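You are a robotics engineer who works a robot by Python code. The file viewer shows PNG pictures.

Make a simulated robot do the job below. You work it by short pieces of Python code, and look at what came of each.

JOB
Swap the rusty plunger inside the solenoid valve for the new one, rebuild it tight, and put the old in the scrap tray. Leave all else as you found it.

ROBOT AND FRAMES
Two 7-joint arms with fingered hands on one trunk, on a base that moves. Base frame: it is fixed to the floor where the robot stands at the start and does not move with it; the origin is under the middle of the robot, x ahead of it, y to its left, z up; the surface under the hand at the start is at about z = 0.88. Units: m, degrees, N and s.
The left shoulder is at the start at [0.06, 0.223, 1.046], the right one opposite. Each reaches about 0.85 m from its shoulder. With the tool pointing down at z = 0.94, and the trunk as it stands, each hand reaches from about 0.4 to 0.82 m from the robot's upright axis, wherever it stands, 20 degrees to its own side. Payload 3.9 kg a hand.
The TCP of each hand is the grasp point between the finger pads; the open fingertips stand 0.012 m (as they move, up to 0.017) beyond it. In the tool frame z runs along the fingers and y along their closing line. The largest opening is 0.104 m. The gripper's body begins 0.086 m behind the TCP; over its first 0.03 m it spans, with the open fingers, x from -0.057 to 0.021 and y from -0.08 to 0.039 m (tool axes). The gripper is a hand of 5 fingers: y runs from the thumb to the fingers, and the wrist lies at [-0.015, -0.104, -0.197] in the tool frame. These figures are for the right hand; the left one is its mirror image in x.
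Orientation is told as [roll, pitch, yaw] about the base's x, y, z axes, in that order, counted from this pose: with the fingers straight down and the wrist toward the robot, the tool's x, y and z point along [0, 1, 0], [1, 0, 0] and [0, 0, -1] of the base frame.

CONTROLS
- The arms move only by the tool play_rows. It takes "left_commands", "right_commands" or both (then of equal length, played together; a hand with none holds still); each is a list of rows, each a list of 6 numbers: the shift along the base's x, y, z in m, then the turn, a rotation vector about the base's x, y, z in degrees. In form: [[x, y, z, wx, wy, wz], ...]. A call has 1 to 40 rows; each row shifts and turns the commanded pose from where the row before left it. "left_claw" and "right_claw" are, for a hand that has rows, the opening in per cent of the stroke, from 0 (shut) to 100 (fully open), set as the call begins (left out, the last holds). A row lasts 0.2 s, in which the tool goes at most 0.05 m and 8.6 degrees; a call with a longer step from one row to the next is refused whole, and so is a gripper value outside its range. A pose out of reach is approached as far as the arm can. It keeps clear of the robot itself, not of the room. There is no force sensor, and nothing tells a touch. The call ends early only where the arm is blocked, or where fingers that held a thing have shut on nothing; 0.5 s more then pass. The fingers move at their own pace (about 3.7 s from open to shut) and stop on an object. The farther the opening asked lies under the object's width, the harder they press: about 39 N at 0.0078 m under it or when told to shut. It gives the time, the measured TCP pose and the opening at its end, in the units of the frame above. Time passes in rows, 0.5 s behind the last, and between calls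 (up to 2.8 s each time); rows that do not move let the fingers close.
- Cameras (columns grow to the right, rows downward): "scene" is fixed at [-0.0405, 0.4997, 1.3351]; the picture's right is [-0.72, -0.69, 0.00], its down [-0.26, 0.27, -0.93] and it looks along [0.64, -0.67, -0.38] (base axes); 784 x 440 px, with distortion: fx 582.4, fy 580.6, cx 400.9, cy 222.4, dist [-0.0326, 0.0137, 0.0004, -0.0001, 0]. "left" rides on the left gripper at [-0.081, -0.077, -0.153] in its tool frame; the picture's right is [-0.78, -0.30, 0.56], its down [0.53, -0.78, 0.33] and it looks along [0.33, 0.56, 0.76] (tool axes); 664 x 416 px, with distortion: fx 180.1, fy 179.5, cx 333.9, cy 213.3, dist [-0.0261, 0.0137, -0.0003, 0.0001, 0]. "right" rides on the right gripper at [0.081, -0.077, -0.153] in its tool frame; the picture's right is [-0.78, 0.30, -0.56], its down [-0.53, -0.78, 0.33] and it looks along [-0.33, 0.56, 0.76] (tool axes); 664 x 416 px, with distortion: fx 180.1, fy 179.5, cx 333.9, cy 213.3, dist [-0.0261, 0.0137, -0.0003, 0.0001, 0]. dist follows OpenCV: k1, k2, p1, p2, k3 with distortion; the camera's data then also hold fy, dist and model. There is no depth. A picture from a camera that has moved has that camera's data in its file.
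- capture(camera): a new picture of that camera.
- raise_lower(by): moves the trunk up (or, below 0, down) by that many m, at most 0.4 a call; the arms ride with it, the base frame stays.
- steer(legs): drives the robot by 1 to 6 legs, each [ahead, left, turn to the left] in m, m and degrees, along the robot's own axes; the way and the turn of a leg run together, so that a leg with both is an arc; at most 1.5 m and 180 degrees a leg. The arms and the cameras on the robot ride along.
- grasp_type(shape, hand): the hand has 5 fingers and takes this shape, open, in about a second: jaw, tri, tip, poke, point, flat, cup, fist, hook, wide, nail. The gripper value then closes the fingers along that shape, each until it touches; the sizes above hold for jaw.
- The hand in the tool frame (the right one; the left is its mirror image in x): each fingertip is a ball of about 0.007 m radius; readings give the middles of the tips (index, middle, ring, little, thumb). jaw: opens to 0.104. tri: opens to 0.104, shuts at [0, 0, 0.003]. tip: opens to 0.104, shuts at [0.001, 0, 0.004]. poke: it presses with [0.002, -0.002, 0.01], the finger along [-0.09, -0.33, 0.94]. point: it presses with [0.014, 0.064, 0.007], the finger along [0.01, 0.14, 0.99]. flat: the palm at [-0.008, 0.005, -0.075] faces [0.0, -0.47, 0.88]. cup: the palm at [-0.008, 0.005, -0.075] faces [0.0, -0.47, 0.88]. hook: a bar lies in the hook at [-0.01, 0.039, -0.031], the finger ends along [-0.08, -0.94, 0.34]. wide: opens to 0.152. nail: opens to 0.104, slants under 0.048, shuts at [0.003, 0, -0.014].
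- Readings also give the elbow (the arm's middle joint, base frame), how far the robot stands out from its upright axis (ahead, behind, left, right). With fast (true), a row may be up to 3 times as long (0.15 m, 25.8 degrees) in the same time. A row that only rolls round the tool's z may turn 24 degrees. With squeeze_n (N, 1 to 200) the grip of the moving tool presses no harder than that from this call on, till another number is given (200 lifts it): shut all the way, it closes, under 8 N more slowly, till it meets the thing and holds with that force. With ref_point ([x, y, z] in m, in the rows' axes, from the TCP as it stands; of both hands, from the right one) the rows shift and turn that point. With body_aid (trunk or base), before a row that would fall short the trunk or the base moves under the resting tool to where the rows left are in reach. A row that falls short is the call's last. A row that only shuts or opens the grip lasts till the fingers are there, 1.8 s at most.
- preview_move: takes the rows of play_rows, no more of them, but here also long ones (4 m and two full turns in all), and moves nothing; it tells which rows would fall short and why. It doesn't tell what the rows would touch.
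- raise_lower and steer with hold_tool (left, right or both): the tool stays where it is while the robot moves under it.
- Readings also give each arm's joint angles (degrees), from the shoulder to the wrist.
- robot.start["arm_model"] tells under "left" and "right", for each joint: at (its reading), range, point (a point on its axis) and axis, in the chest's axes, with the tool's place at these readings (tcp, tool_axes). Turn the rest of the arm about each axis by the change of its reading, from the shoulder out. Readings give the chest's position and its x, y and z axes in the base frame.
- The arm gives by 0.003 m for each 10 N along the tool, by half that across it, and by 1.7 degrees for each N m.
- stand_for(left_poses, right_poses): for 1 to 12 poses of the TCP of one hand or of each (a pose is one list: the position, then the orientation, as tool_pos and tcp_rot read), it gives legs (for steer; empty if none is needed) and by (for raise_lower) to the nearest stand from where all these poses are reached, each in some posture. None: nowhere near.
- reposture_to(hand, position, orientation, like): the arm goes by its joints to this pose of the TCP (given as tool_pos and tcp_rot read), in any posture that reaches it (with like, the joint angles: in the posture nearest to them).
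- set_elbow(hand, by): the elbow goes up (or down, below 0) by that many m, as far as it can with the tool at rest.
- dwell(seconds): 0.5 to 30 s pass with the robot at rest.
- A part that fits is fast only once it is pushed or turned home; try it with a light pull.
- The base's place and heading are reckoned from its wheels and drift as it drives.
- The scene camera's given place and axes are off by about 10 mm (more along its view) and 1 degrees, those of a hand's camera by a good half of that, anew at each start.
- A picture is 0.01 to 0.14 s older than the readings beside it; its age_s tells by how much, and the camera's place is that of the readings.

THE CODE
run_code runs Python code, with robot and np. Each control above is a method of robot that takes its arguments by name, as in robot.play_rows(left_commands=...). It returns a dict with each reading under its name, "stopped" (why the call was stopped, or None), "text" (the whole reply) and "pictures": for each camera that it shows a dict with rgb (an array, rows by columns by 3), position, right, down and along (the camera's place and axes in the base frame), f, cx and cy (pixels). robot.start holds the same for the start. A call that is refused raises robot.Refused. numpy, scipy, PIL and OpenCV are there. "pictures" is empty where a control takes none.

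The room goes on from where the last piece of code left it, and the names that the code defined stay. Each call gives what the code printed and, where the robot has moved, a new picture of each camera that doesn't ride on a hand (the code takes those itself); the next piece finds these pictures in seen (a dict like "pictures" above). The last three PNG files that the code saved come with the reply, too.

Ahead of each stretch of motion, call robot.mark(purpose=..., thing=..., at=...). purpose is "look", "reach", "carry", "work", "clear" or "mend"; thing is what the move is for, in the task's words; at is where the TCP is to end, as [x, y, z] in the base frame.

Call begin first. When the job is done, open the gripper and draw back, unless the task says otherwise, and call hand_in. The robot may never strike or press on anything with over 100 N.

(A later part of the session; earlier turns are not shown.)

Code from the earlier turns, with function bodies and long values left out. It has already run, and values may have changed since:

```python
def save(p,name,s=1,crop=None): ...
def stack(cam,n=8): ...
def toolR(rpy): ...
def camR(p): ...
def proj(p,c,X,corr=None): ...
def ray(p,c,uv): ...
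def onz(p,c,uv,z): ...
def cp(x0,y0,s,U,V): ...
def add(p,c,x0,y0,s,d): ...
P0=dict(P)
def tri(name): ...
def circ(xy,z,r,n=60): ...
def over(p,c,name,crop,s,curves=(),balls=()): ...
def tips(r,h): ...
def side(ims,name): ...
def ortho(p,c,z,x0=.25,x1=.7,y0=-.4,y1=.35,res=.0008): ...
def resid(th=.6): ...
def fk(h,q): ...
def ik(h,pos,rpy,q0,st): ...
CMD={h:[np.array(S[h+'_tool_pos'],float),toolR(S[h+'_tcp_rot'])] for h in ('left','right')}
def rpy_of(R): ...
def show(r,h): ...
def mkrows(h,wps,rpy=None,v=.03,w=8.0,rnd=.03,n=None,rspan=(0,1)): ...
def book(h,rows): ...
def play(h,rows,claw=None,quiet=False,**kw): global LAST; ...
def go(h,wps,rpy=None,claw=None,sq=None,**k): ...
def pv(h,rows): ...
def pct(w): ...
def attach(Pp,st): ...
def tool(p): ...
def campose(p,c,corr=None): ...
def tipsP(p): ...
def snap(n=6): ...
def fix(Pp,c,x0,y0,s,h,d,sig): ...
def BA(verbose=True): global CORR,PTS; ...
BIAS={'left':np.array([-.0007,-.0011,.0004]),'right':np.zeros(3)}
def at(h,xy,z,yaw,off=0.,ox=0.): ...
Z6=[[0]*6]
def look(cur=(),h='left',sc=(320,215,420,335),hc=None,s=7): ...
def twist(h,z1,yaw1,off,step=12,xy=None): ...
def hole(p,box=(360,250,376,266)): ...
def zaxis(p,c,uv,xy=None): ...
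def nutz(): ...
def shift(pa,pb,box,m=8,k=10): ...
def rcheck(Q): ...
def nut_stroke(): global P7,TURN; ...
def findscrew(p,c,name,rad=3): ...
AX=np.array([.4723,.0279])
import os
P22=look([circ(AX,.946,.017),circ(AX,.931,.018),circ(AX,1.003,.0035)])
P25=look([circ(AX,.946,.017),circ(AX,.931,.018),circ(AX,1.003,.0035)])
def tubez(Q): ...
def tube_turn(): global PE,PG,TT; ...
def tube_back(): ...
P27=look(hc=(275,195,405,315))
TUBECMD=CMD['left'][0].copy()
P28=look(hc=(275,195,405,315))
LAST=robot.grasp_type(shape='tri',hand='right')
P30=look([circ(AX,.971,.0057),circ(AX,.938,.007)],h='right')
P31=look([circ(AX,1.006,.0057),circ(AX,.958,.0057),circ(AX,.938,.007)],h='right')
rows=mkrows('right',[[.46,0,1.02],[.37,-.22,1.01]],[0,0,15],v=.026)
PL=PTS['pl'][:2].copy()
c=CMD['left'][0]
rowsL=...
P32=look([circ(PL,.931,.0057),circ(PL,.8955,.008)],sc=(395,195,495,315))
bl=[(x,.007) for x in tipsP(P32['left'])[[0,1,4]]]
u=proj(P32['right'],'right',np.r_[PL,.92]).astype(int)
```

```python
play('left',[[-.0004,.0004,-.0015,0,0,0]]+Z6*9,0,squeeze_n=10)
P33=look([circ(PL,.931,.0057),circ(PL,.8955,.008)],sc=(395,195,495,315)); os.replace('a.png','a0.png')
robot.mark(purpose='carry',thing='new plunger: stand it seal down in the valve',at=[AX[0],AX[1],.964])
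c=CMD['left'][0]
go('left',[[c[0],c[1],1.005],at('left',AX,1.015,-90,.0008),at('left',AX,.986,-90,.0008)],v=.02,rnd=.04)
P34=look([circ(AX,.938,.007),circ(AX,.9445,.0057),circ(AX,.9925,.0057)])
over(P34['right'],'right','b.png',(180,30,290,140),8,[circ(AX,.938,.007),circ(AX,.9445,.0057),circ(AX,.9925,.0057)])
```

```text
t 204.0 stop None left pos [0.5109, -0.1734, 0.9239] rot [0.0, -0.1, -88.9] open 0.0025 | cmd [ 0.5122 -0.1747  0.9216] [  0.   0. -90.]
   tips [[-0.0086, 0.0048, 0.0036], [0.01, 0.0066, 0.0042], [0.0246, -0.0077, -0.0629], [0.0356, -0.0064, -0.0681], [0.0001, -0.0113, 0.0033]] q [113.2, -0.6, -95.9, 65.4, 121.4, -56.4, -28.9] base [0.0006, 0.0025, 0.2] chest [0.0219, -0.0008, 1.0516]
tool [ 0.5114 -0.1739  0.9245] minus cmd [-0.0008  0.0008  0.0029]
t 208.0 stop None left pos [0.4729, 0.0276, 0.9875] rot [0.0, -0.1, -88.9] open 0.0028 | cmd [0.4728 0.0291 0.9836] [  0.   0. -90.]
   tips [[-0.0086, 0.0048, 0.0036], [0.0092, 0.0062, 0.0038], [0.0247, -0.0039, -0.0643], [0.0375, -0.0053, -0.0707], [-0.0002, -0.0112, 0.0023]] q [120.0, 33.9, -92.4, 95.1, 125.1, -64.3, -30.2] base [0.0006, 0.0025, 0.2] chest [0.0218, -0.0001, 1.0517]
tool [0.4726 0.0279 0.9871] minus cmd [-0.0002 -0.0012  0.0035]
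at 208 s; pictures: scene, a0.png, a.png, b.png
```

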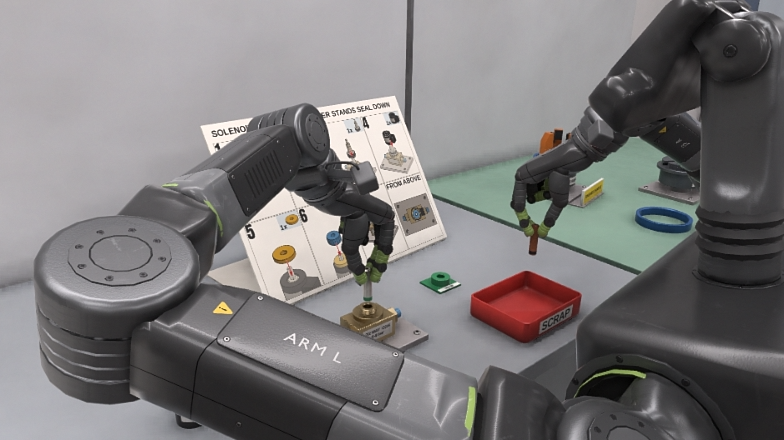

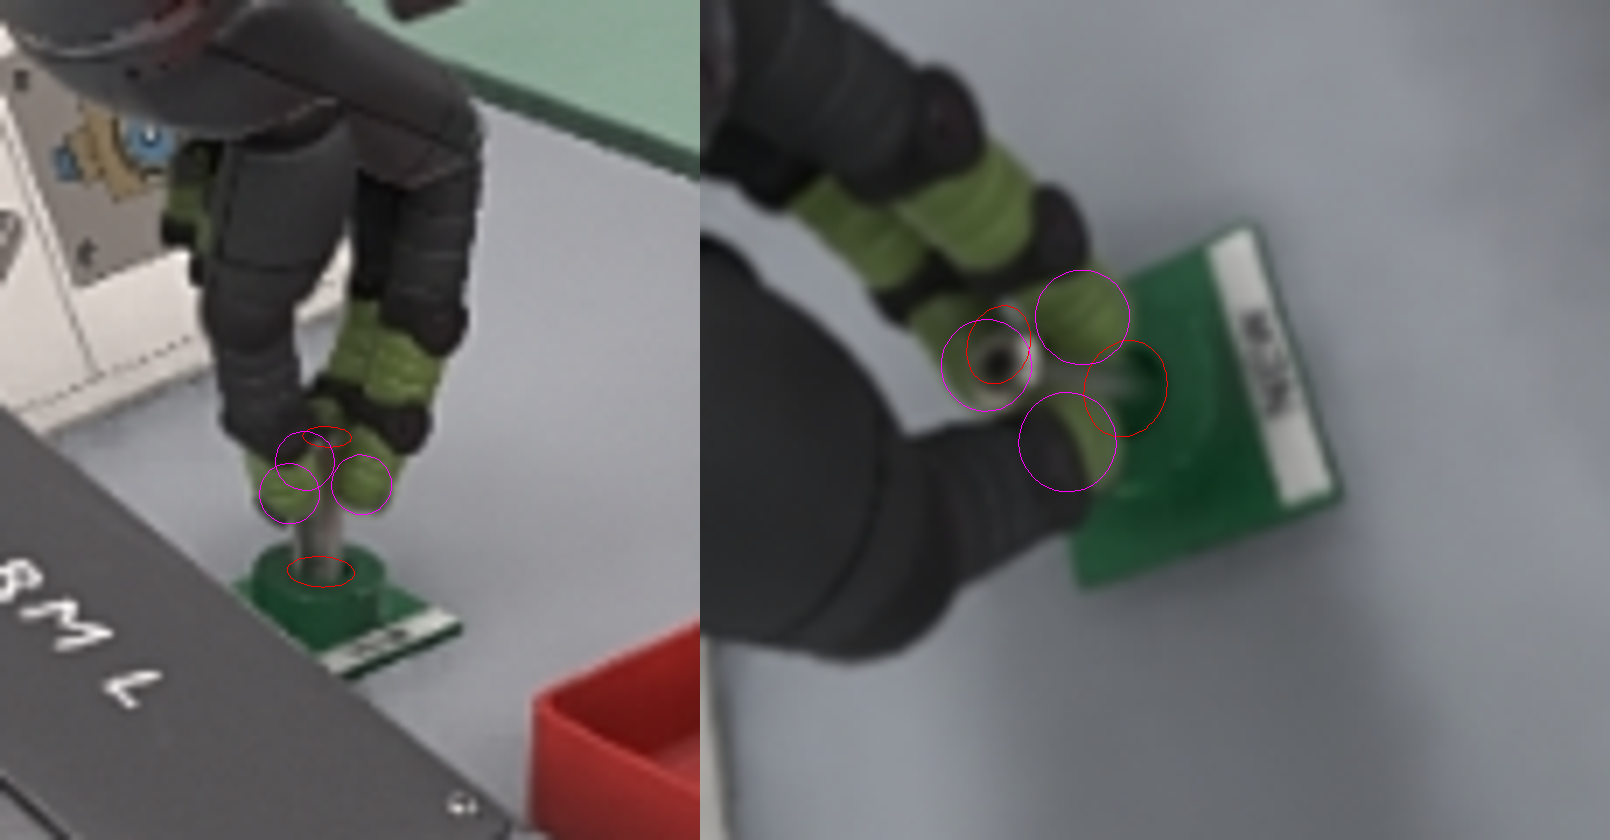

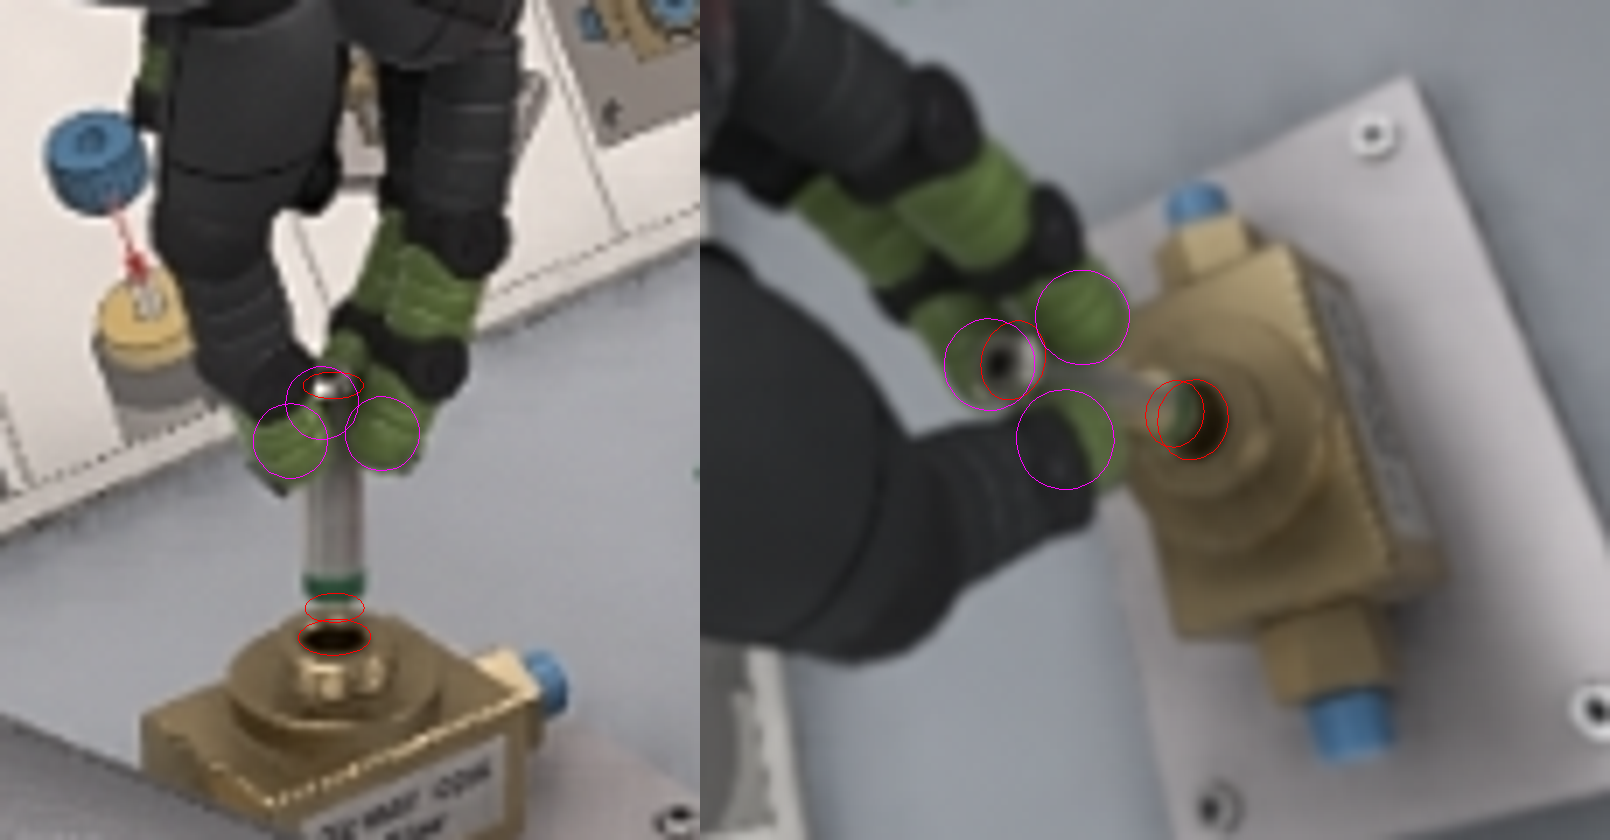

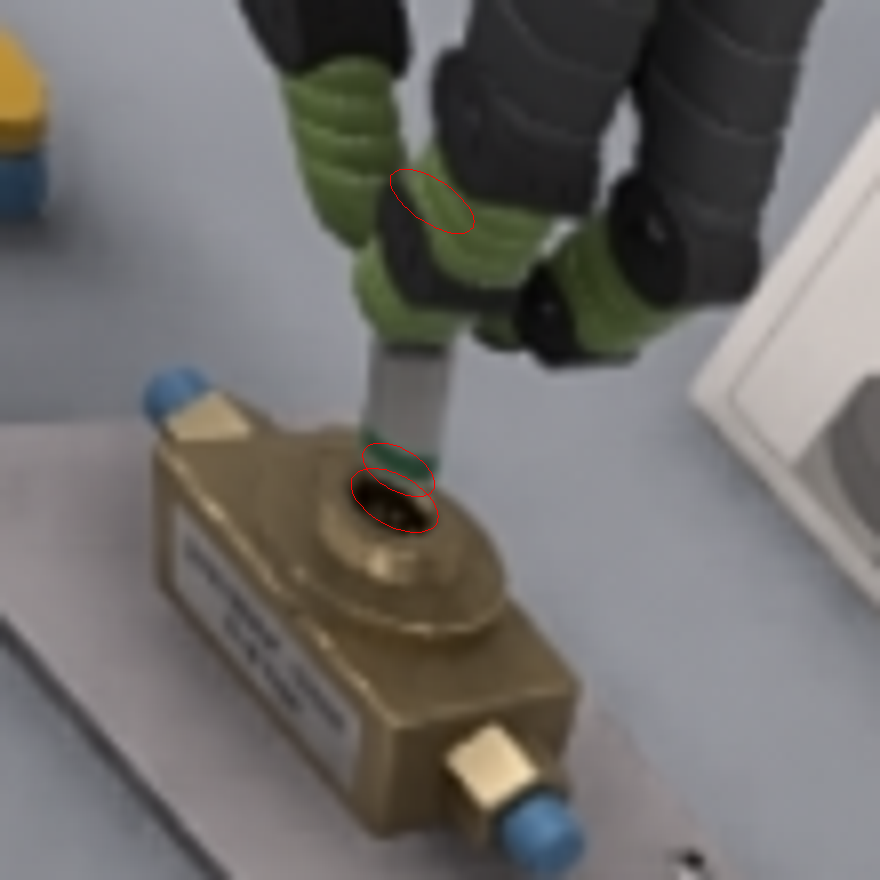

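```python
go('left',[CMD['left'][0]+[-.0003,-.0002,-.0255]],v=.005)
P35=look([circ(AX,.938,.007),circ(AX,.971,.0057)])
over(P35['right'],'right','b.png',(180,30,290,140),8,[circ(AX,.938,.007)])
print(shift(P34['left'],P35['left'],(322,241,334,253)))
```

```text
t 209.9 stop None left pos [0.4729, 0.0283, 0.9632] rot [0.0, -0.2, -88.9] open 0.0028 | cmd [0.4725 0.0289 0.9581] [  0.   0. -90.]
   tips [[-0.0086, 0.0048, 0.0036], [0.0092, 0.0062, 0.0038], [0.0247, -0.0039, -0.0643], [0.0375, -0.0053, -0.0707], [-0.001, -0.011, 0.0022]] q [117.5, 34.6, -93.1, 96.9, 122.8, -62.0, -30.2] base [0.0006, 0.0025, 0.2] chest [0.0214, -0.0002, 1.0518]
tool [0.4726 0.0279 0.9627] minus cmd [ 0.0001 -0.001   0.0046]
(array([-0.7, -0.3]), 0.97)
at 210 s; pictures: scene, a.png, b.png
```

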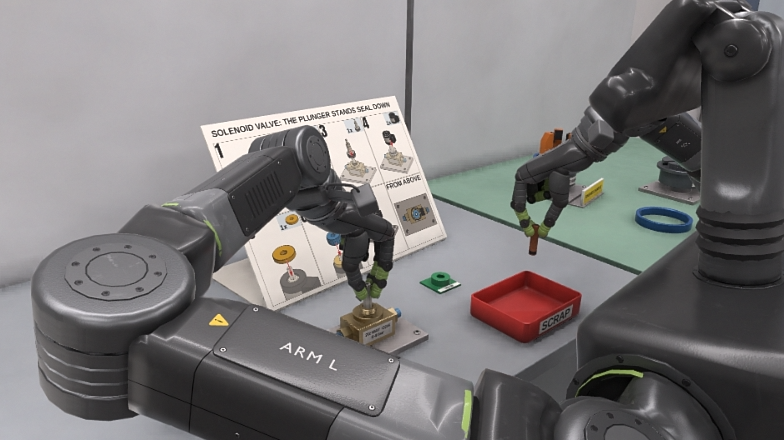

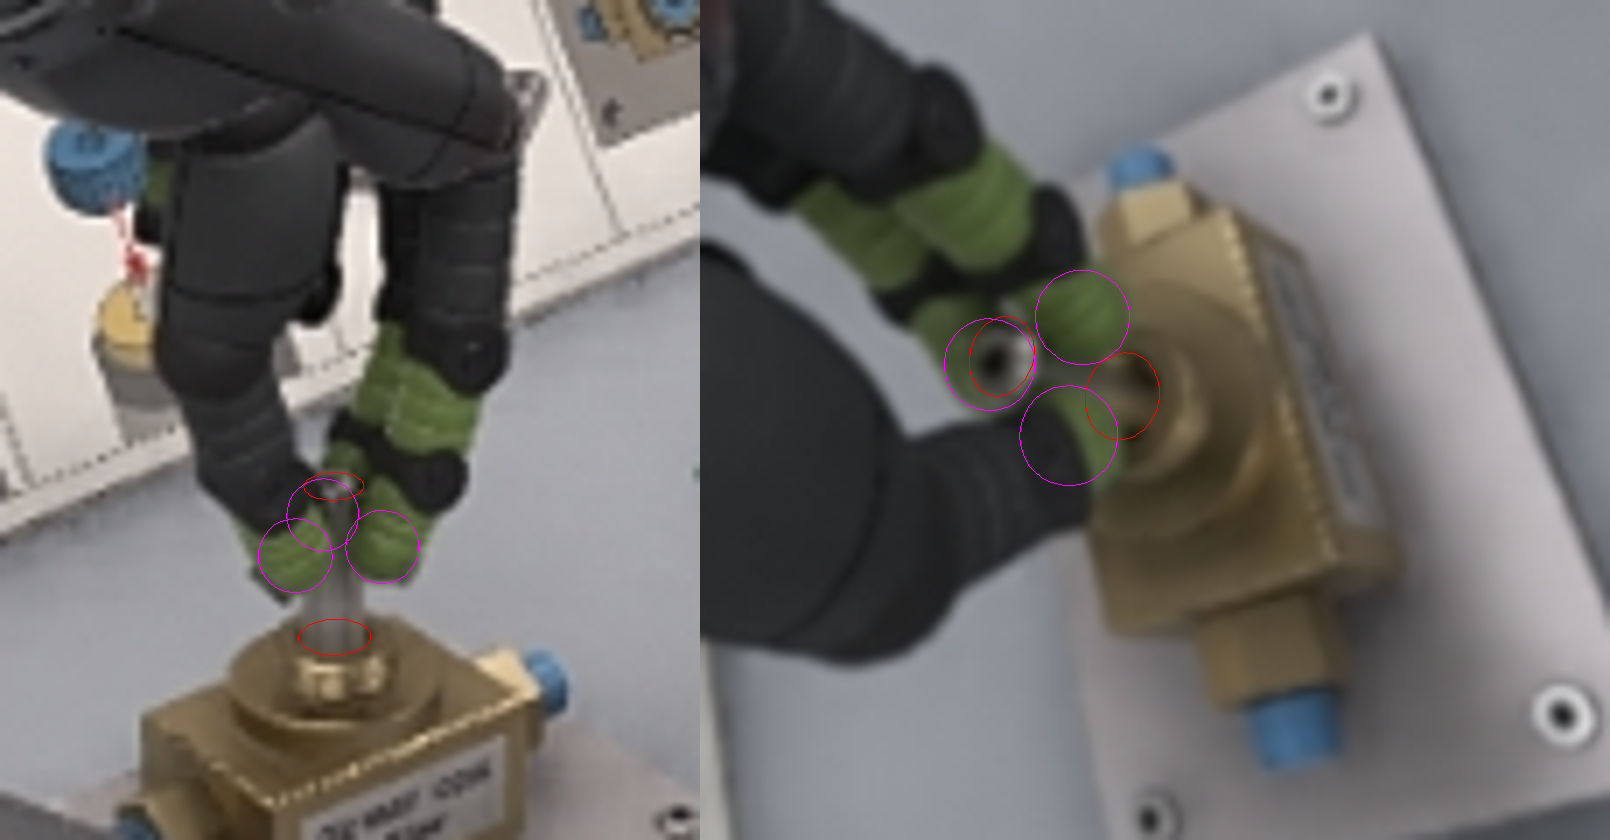

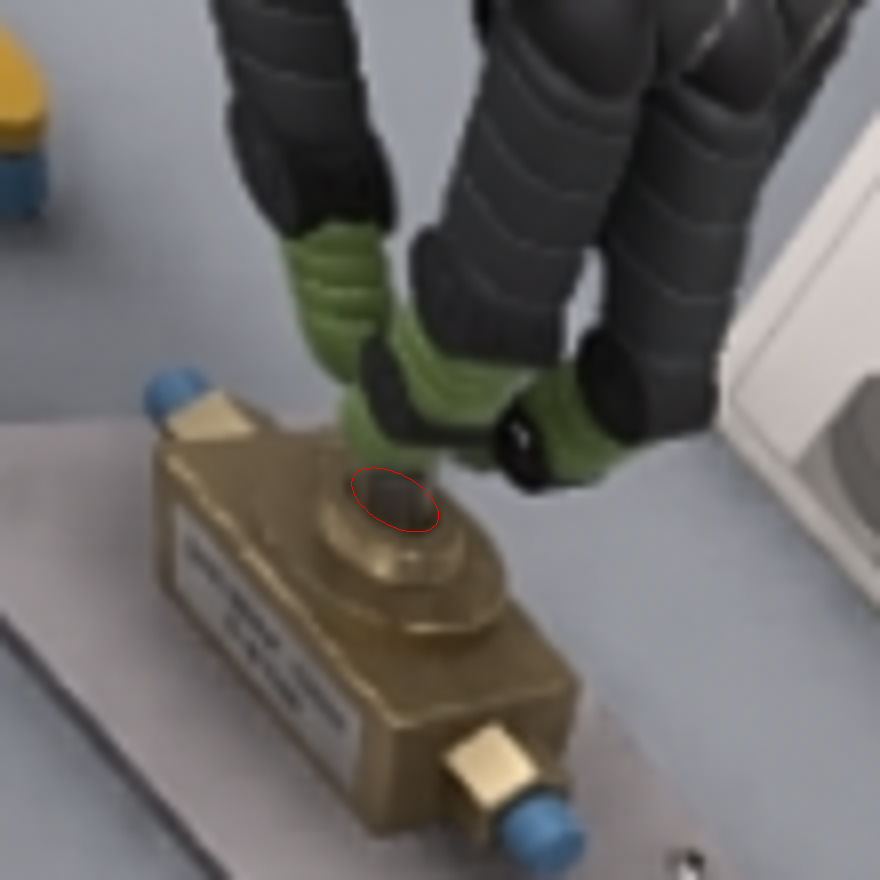

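```python
robot.mark(purpose='clear',thing='new plunger',at=[AX[0],AX[1],1.01])
play('left',Z6,pct(.05))
P36=look([circ(AX,.938,.007),circ(AX,.971,.0057)]); os.replace('a.png','a0.png')
robot.mark(purpose='reach',thing='core tube',at=[.41,.19,.8925])
c=CMD['left'][0]; t=TUBECMD+[0,0,.0005]
go('left',[[c[0],c[1],1.02],[t[0],t[1],1.015],t],[0,0,-30],v=.024,rnd=.035,rspan=(.1,.6))
P37=look(hc=(275,195,405,315)); print('tube vs release',shift(P28['left'],P37['left'],(300,232,352,262)))
side([over(Q['scene'],'scene',None,(350,272,390,312),10) for Q in (P28,P37)]+[over(Q['left'],'left',None,(325,30,385,110),6) for Q in (P28,P37)],'b.png')
```

```text
t 211.6 stop None left pos [0.4722, 0.0284, 0.9609] rot [0.0, -0.1, -88.9] open 0.0498 | cmd [0.4725 0.0289 0.9581] [  0.   0. -90.]
   tips [[-0.0094, 0.032, 0.003], [0.0091, 0.0322, 0.0036], [0.0248, -0.0083, -0.0554], [0.0367, -0.0064, -0.0627], [0.0004, -0.0327, 0.0034]] q [117.4, 34.5, -93.2, 96.9, 122.8, -62.0, -30.2] base [0.0006, 0.0025, 0.2] chest [0.0219, -0.0002, 1.0517]
tool [0.4726 0.0281 0.961 ] minus cmd [ 0.0001 -0.0008  0.0029]
t 216.4 stop None left pos [0.4106, 0.1891, 0.8947] rot [-0.1, -0.3, -29.2] open 0.0497 | cmd [0.4105 0.1904 0.8906] [  0.   0. -30.]
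   tips [[-0.0094, 0.032, 0.003], [0.0091, 0.0322, 0.0036], [0.0253, -0.007, -0.0542], [0.0357, -0.008, -0.0623], [0.0004, -0.0327, 0.0034]] q [133.3, 68.0, -116.2, 136.4, 76.7, -55.9, 44.7] base [0.0006, 0.0025, 0.2] chest [0.0212, 0.0001, 1.0518]
tool [0.4113 0.189  0.894 ] minus cmd [ 0.0008 -0.0014  0.0034]
tube vs release (array([-0.4, -2.9]), 0.83)
at 216 s; pictures: scene, a0.png, a.png, b.png
```

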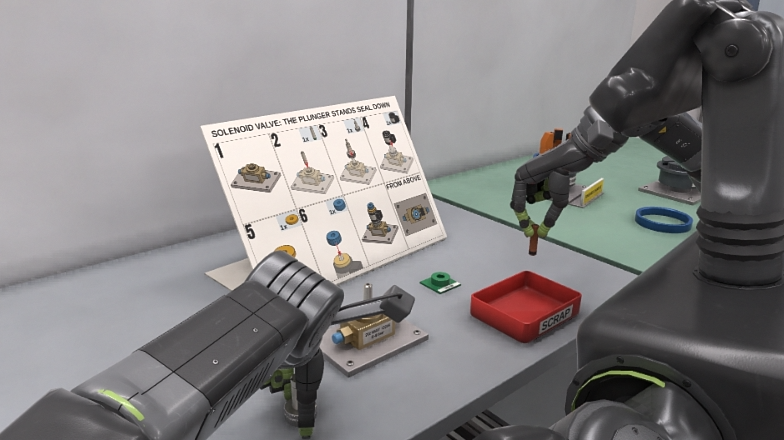

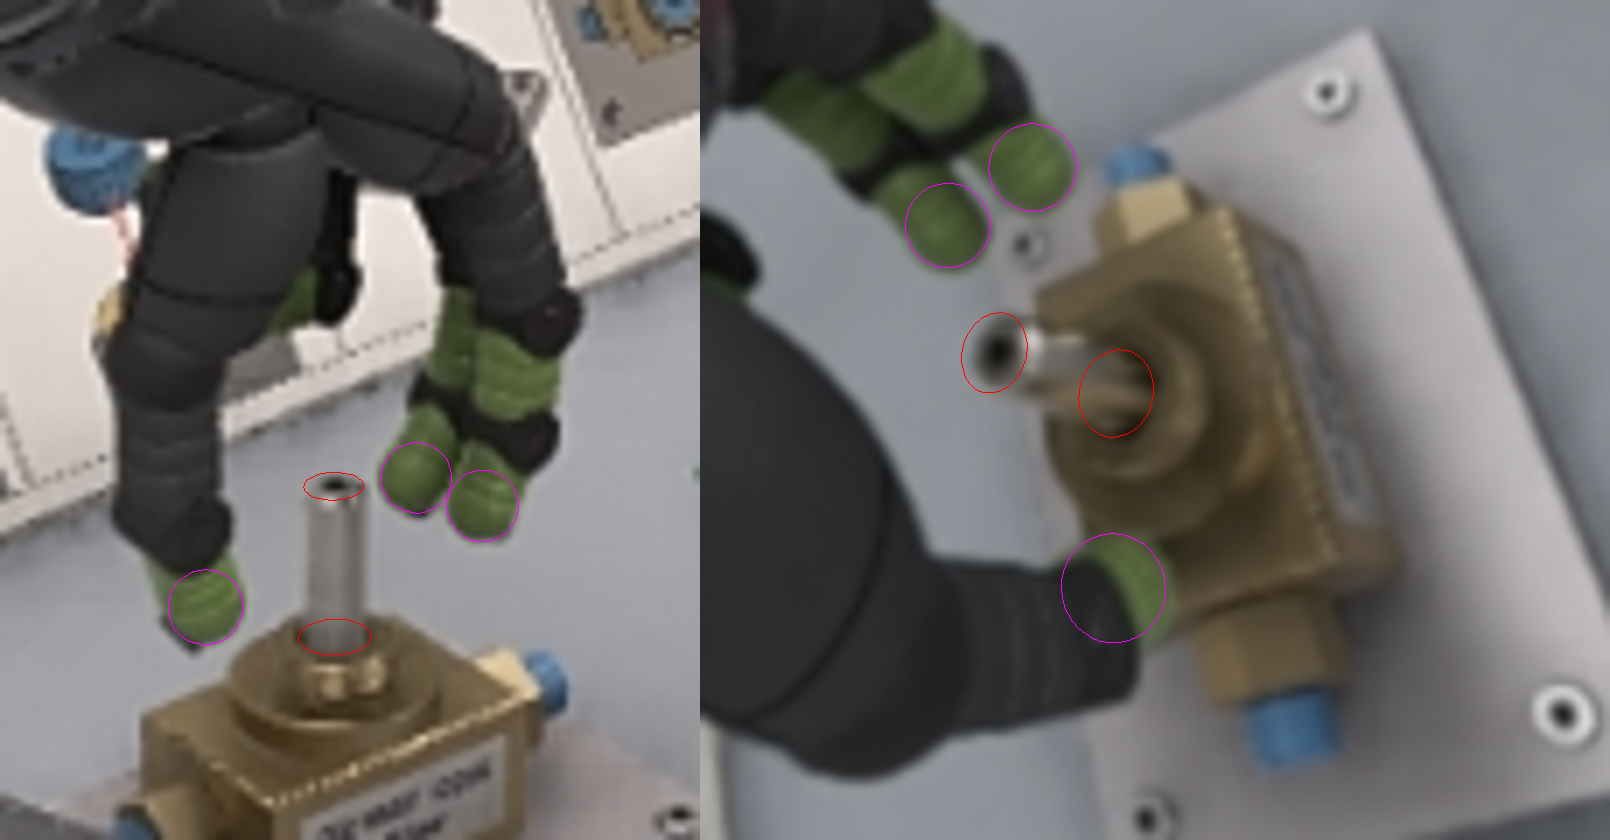

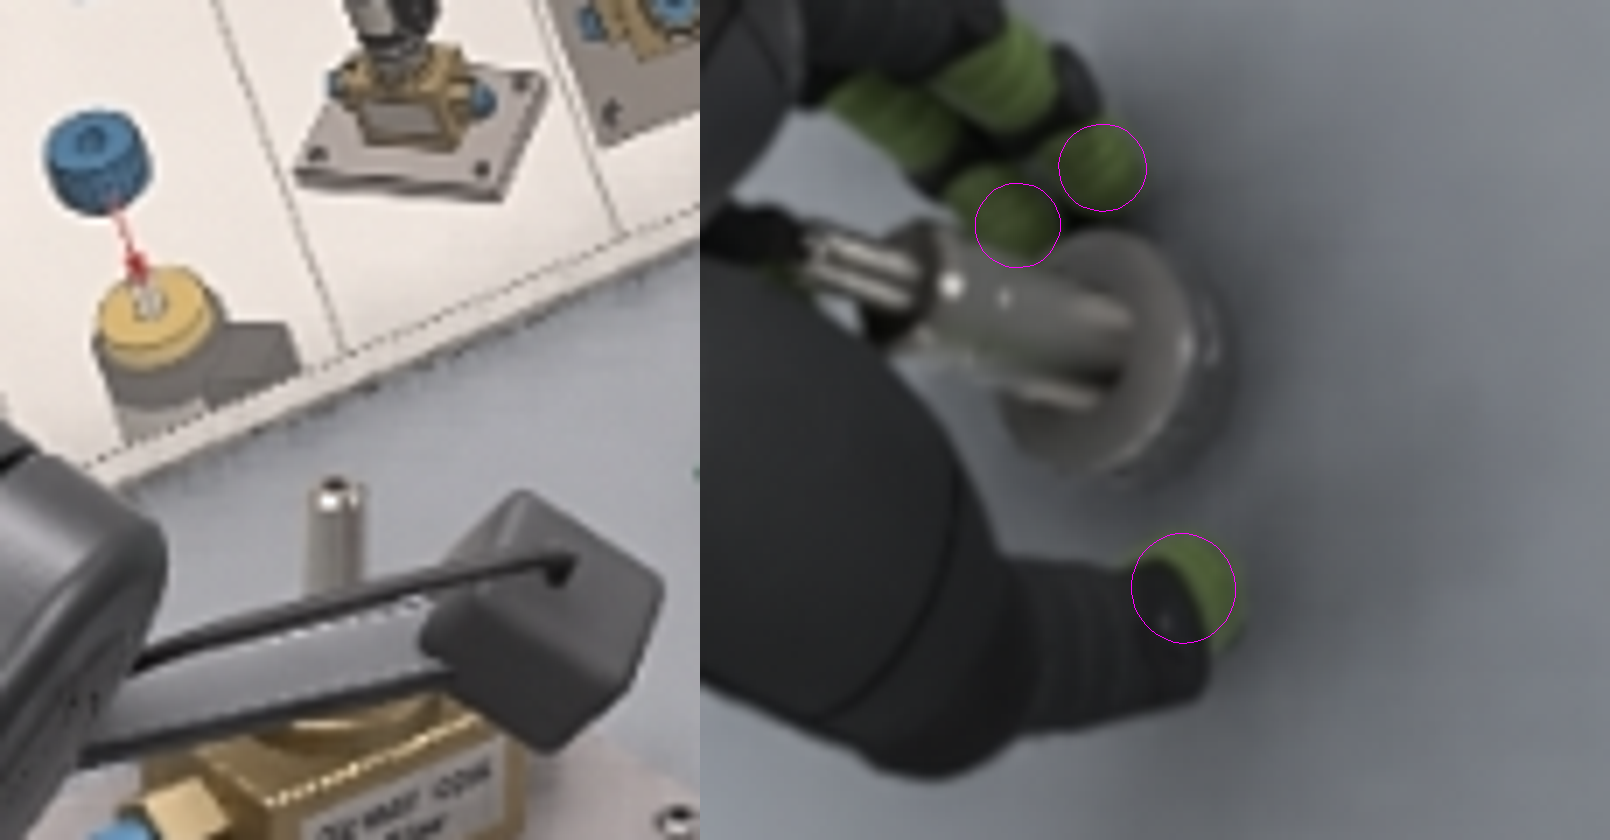

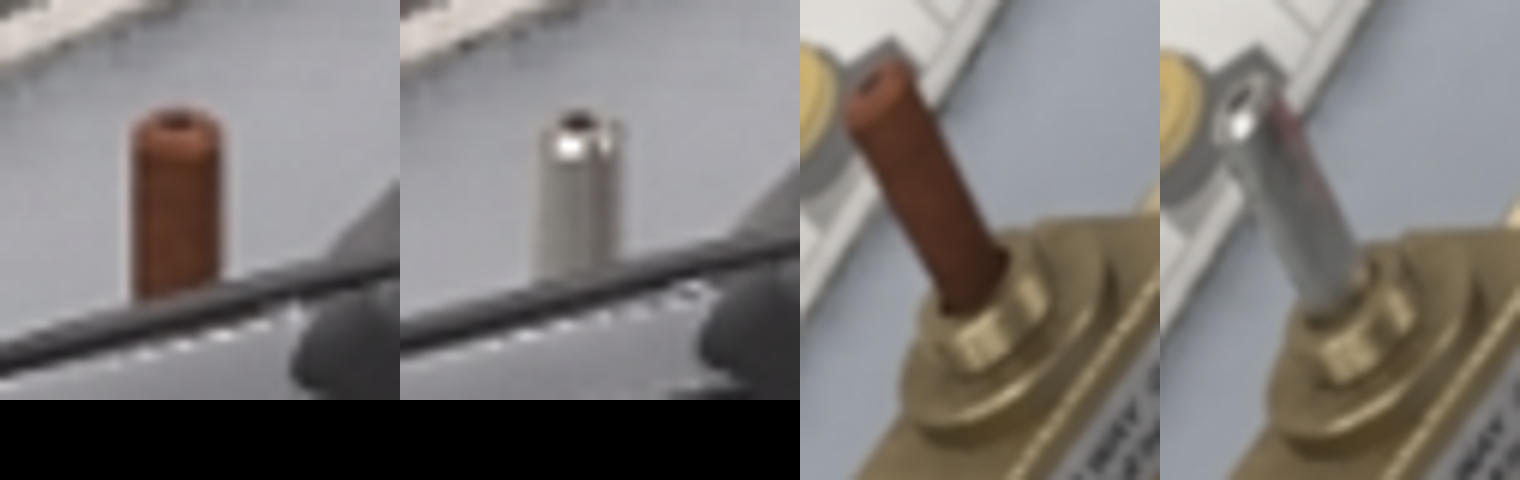

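```python
X0=np.array([.4097,.1904,.912]); u=proj(P28['left'],'left',X0)+[-.4,-2.9]; X1=onz(P37['left'],'left',u,.912)
d=X1[:2]-tool(P37['left'])[0][:2]; print(X1,d)
play('left',[[d[0]*.5,d[1]*.5,-.001,0,0,0]]*2+Z6*5,0,squeeze_n=22)
P38=look(hc=(275,195,405,315)); print('tube vs earlier grip',shift(P27['left'],P38['left'],(300,232,352,262)),shift(P27['left'],P38['left'],(291,229,315,245))); os.replace('a.png','a0.png')
ZT=tool(P38['left'])[0][2]-.8803; print('ring bottom under TCP',ZT)
robot.mark(purpose='carry',thing='core tube: put it over the new plunger',at=[AX[0],AX[1],.946])
c=CMD['left'][0]; BIAS['left']=np.array([-.0003,-.0008,.003])
go('left',[[c[0],c[1],1.012],at('left',AX,1.02,-30),at('left',AX,.989,-30)],v=.02,rnd=.04)
zb=LAST['left_tool_pos'][2]-ZT
cur=[circ(AX,.938,.007),circ(AX,.971,.0057),circ(AX,zb,.018),circ(AX,zb+.016,.018),circ(AX,zb+.0555,.008),circ(AX,zb+.073,.0035)]
P39=look(cur,hc=(275,195,405,315))
over(P39['right'],'right','b.png',(180,10,290,140),7,cur)
```

```text
[0.4151 0.1876 0.912 ] [ 0.0038 -0.0014]
t 218.3 stop None left pos [0.4136, 0.1872, 0.8924] rot [-0.1, -0.2, -29.2] open 0.0267 | cmd [0.4143 0.189  0.8886] [  0.   0. -30.]
   tips [[-0.0085, 0.0187, 0.0039], [0.0094, 0.0202, 0.0039], [0.0248, -0.0071, -0.0618], [0.0363, -0.007, -0.0681], [-0.0001, -0.0218, 0.0026]] q [132.7, 67.2, -116.2, 135.9, 76.2, -55.5, 45.2] base [0.0006, 0.0025, 0.2] chest [0.0212, 0.0001, 1.0518]
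tool [0.4146 0.1866 0.8926] minus cmd [ 0.0003 -0.0024  0.004 ]
tube vs earlier grip (array([-0.9,  1.2]), 0.9) (array([-1.2,  1.6]), 0.91)
ring bottom under TCP 0.012269121454825394
t 222.7 stop None left pos [0.4714, 0.0279, 0.9893] rot [-0.1, -0.2, -29.2] open 0.0259 | cmd [0.4726 0.0287 0.986 ] [  0.   0. -30.]
   tips [[-0.0085, 0.0187, 0.0039], [0.0094, 0.0202, 0.0039], [0.0251, -0.0053, -0.0655], [0.0377, -0.0061, -0.0704], [0.0005, -0.023, 0.0033]] q [138.1, 31.8, -107.3, 113.6, 90.6, -57.7, 56.4] base [0.0006, 0.0025, 0.2] chest [0.0205, -0.002, 1.0527]
tool [0.4723 0.0273 0.9888] minus cmd [-0.0003 -0.0014  0.0028]
at 223 s; pictures: scene, a0.png, a.png, b.png
```

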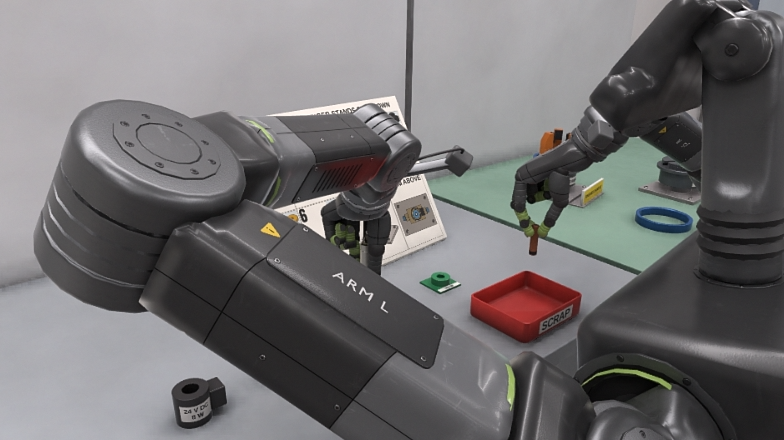

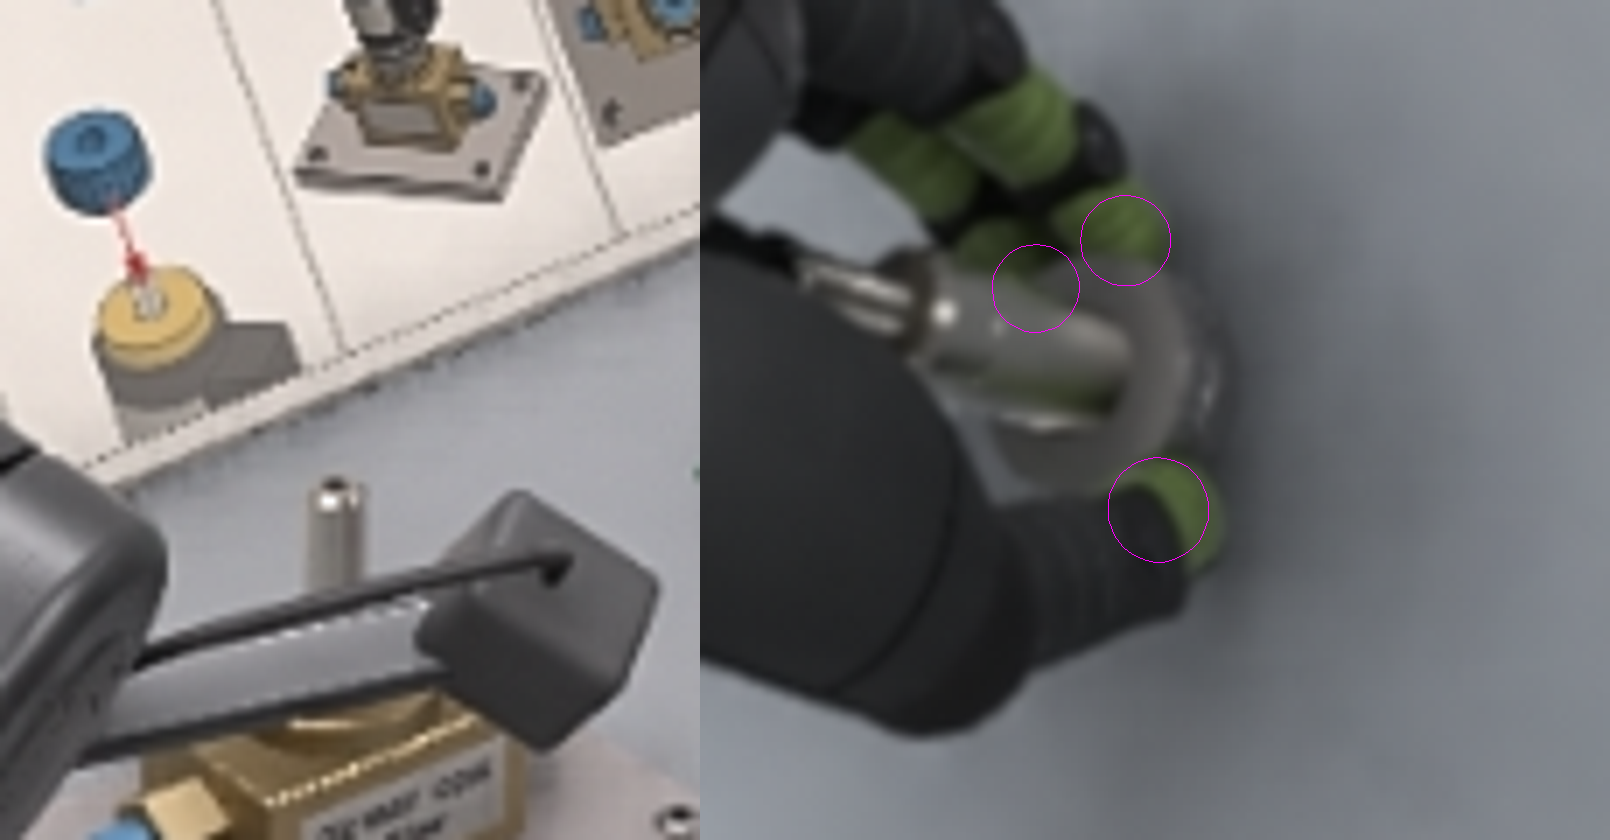

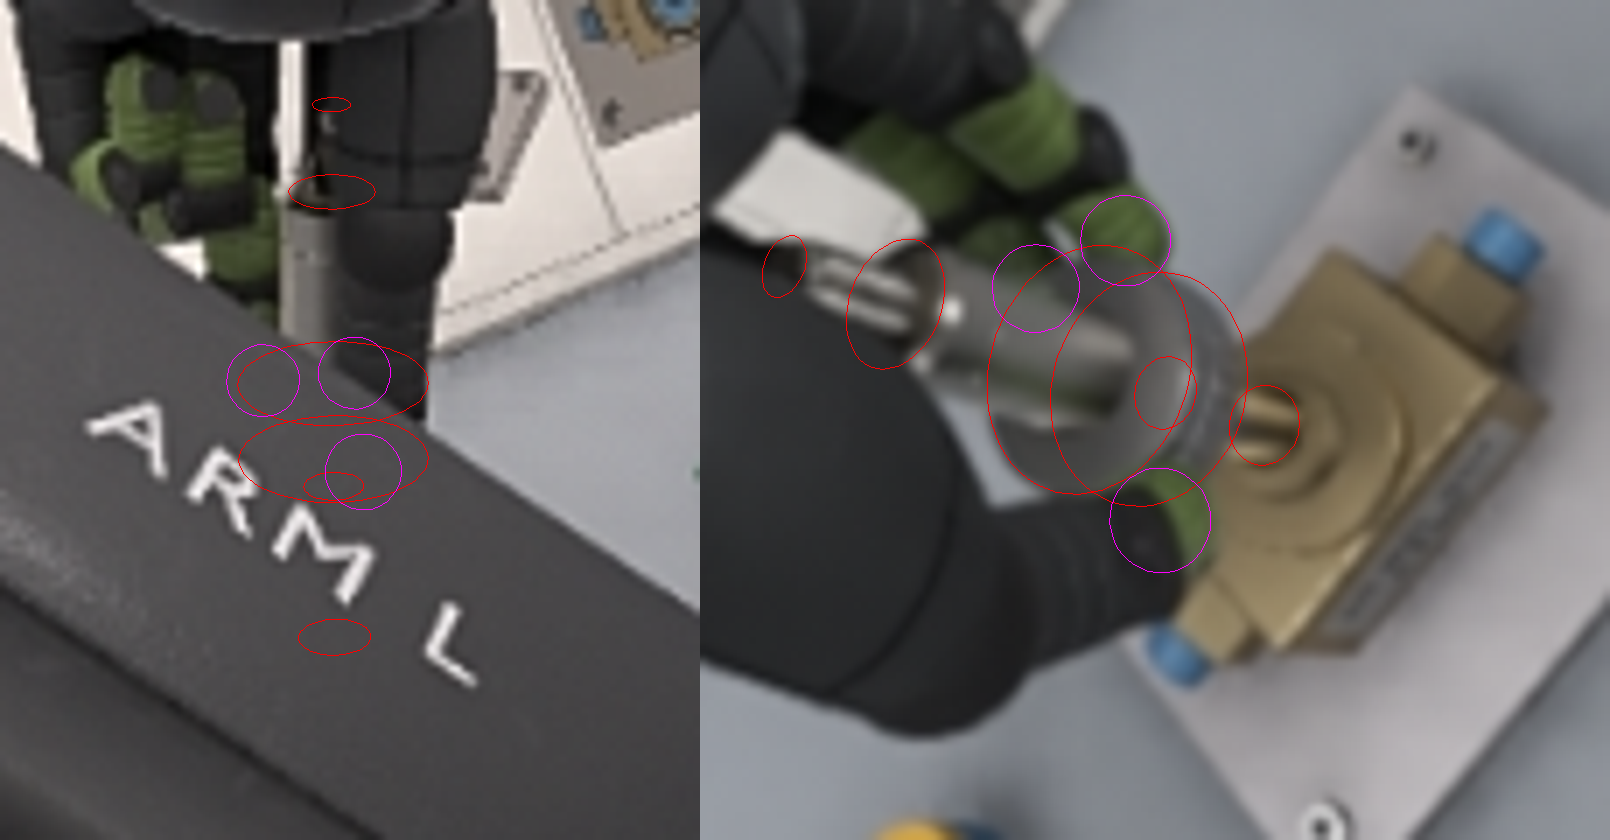

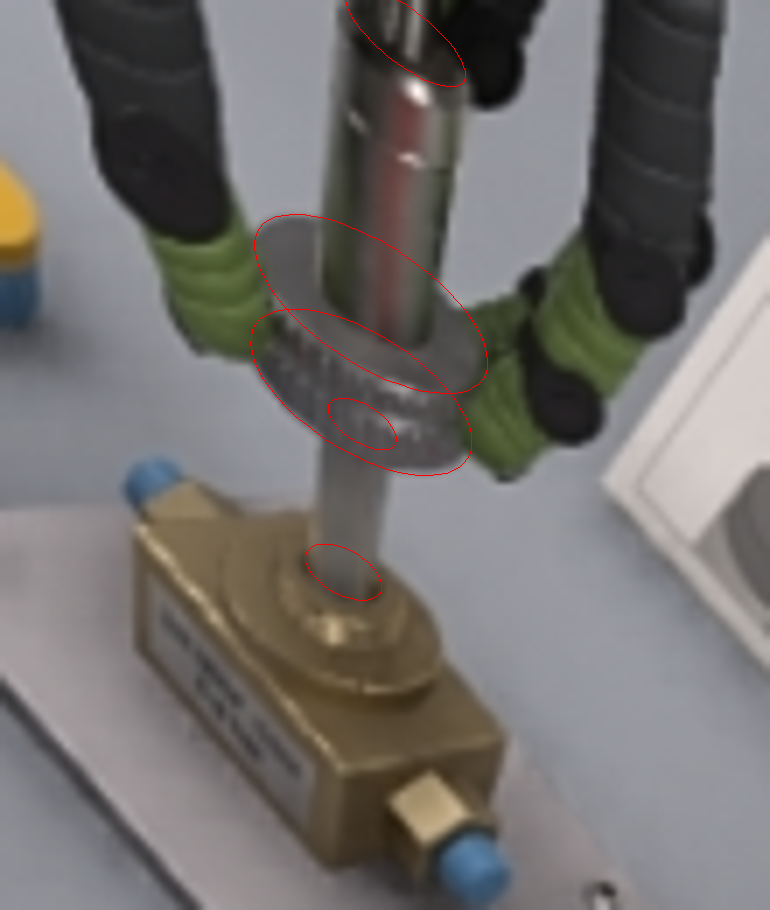

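```python
c=CMD['left'][0]
go('left',[c+[-.0006,-.0004,-.006],c+[-.0006,-.0004,-.033]],v=.005)
Q=snap(3); sh=shift(P39['left'],Q['left'],(300,232,352,262)); print(sh,tool(Q['left'])[0]-CMD['left'][0])
assert np.abs(sh[0]).max()<1.5 and (tool(Q['left'])[0]-CMD['left'][0])[2]<.005
go('left',[CMD['left'][0]+[0,0,-.0115]],v=.004)
cur=[circ(AX,.9345,.018),circ(AX,.9495,.018),circ(AX,.989,.008),circ(AX,1.0065,.0035)]
P40=look(cur,hc=(275,195,405,315)); print(shift(P39['left'],P40['left'],(300,232,352,262)))
over(P40['right'],'right','b.png',(180,10,290,140),7,cur)
```

```text
t 224.9 stop None left pos [0.47, 0.0284, 0.9554] rot [-0.1, -0.3, -29.2] open 0.0255 | cmd [0.472  0.0283 0.953 ] [  0.   0. -30.]
   tips [[-0.0098, 0.0183, 0.0038], [0.0082, 0.0213, 0.004], [0.0254, -0.0042, -0.0658], [0.0377, -0.0061, -0.0704], [-0.0002, -0.022, 0.003]] q [135.9, 31.7, -110.1, 116.6, 84.8, -54.9, 60.9] base [0.0006, 0.0025, 0.2] chest [0.0208, -0.002, 1.0523]
(array([-0.5,  0.1]), 0.81) [-0.0017 -0.0006  0.003 ]
t 226.2 stop None left pos [0.4712, 0.0277, 0.946] rot [-0.1, -0.2, -29.2] open 0.025 | cmd [0.472  0.0283 0.9415] [  0.   0. -30.]
   tips [[-0.0098, 0.0183, 0.0038], [0.0082, 0.0213, 0.004], [0.0254, -0.0042, -0.0658], [0.0377, -0.0061, -0.0704], [-0.0002, -0.022, 0.003]] q [134.8, 31.5, -110.7, 117.0, 82.8, -54.4, 62.1] base [0.0006, 0.0025, 0.2] chest [0.0215, -0.0008, 1.053]
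tool [0.4717 0.0266 0.9458] minus cmd [-0.0003 -0.0017  0.0043]
(array([-0.1,  0.1]), 0.78)
at 226 s; pictures: scene, a.png, b.png
```

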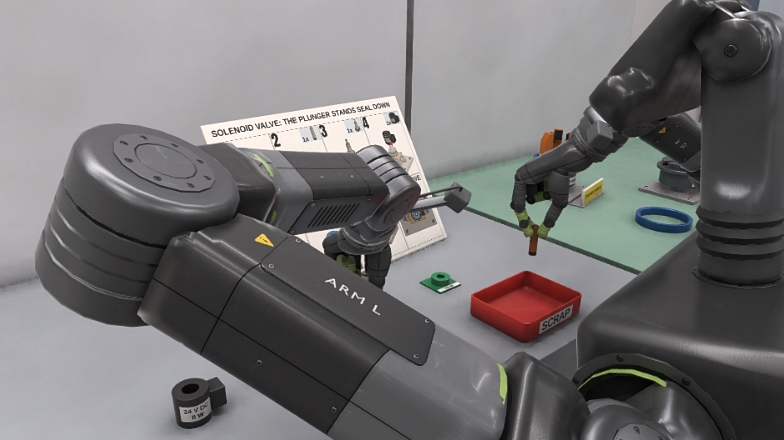

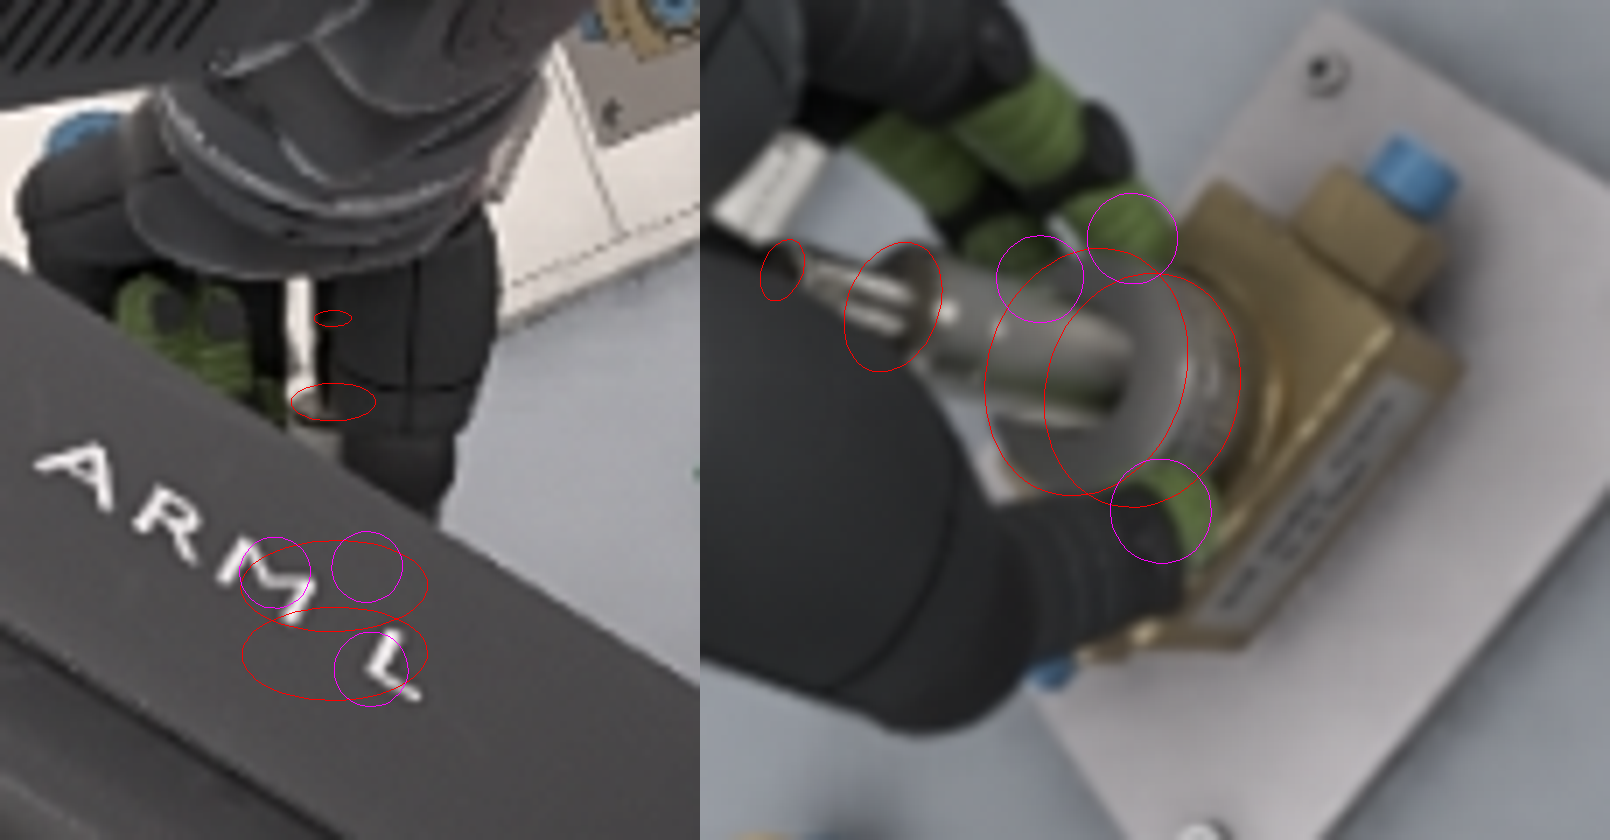

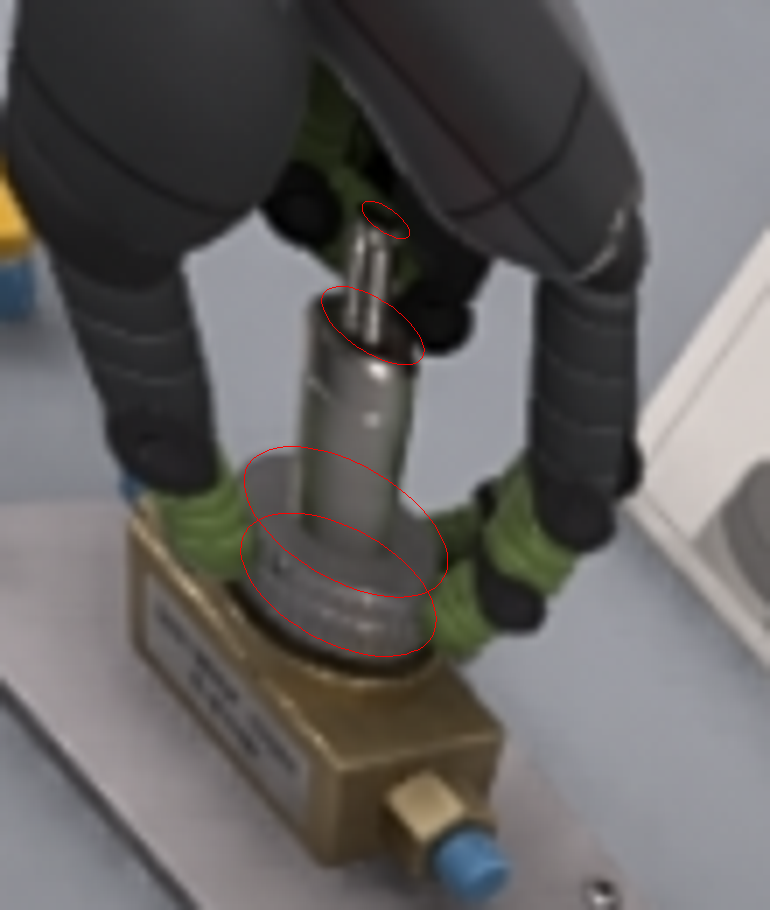

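```python
robot.mark(purpose='work',thing='core tube: screw it in tight',at=[AX[0],AX[1],.942])
BIAS['left']=np.array([-.0007,-.0007,.003])
play('left',twist('left',.943,-150,0,12)); TI=120
P41=look(cur,hc=(275,195,405,315)); print(tubez(P41)); os.replace('a.png','a0.png')
play('left',Z6,pct(.047))
P42=look(cur,hc=(275,195,405,315)); print(tubez(P42))
side([over(Q['scene'],'scene',None,(345,255,395,320),10) for Q in (P22,P25,P42)],'b.png')
```

```text
t 229.0 stop None left pos [0.4716, 0.0291, 0.9443] rot [0.1, -0.5, -149.2] open 0.0262 | cmd [0.473  0.0286 0.94  ] [   0.    0. -150.]
   tips [[-0.0089, 0.0193, 0.0035], [0.009, 0.0205, 0.0036], [0.0254, -0.0042, -0.0658], [0.0377, -0.0061, -0.0704], [-0.0011, -0.0223, 0.0029]] q [108.4, 17.1, -85.8, 70.1, 133.3, -100.3, -89.0] base [0.0006, 0.0025, 0.2] chest [0.0216, -0.0006, 1.0527]
tool [0.4713 0.0283 0.9446] minus cmd [-0.0017 -0.0003  0.0046]
((array([ 0.1, -1.6]), 0.82), (array([ 0.1, -1.9]), 0.75))
t 230.5 stop None left pos [0.4706, 0.0283, 0.9425] rot [-0.1, -0.1, -149.3] open 0.0472 | cmd [0.473  0.0286 0.94  ] [   0.    0. -150.]
   tips [[-0.0093, 0.0301, 0.0048], [0.0093, 0.0293, 0.0042], [0.0251, -0.008, -0.0576], [0.0358, -0.0083, -0.0622], [-0.0002, -0.0318, 0.0027]] q [108.5, 17.0, -85.9, 70.3, 132.9, -100.2, -88.8] base [0.0006, 0.0025, 0.2] chest [0.0218, -0.0007, 1.0527]
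tool [0.4711 0.0278 0.9432] minus cmd [-0.0019 -0.0008  0.0032]
((array([ 0.2, -1.6]), 0.91), (array([ 0. , -1.8]), 0.87))
at 231 s; pictures: scene, a0.png, a.png, b.png
```

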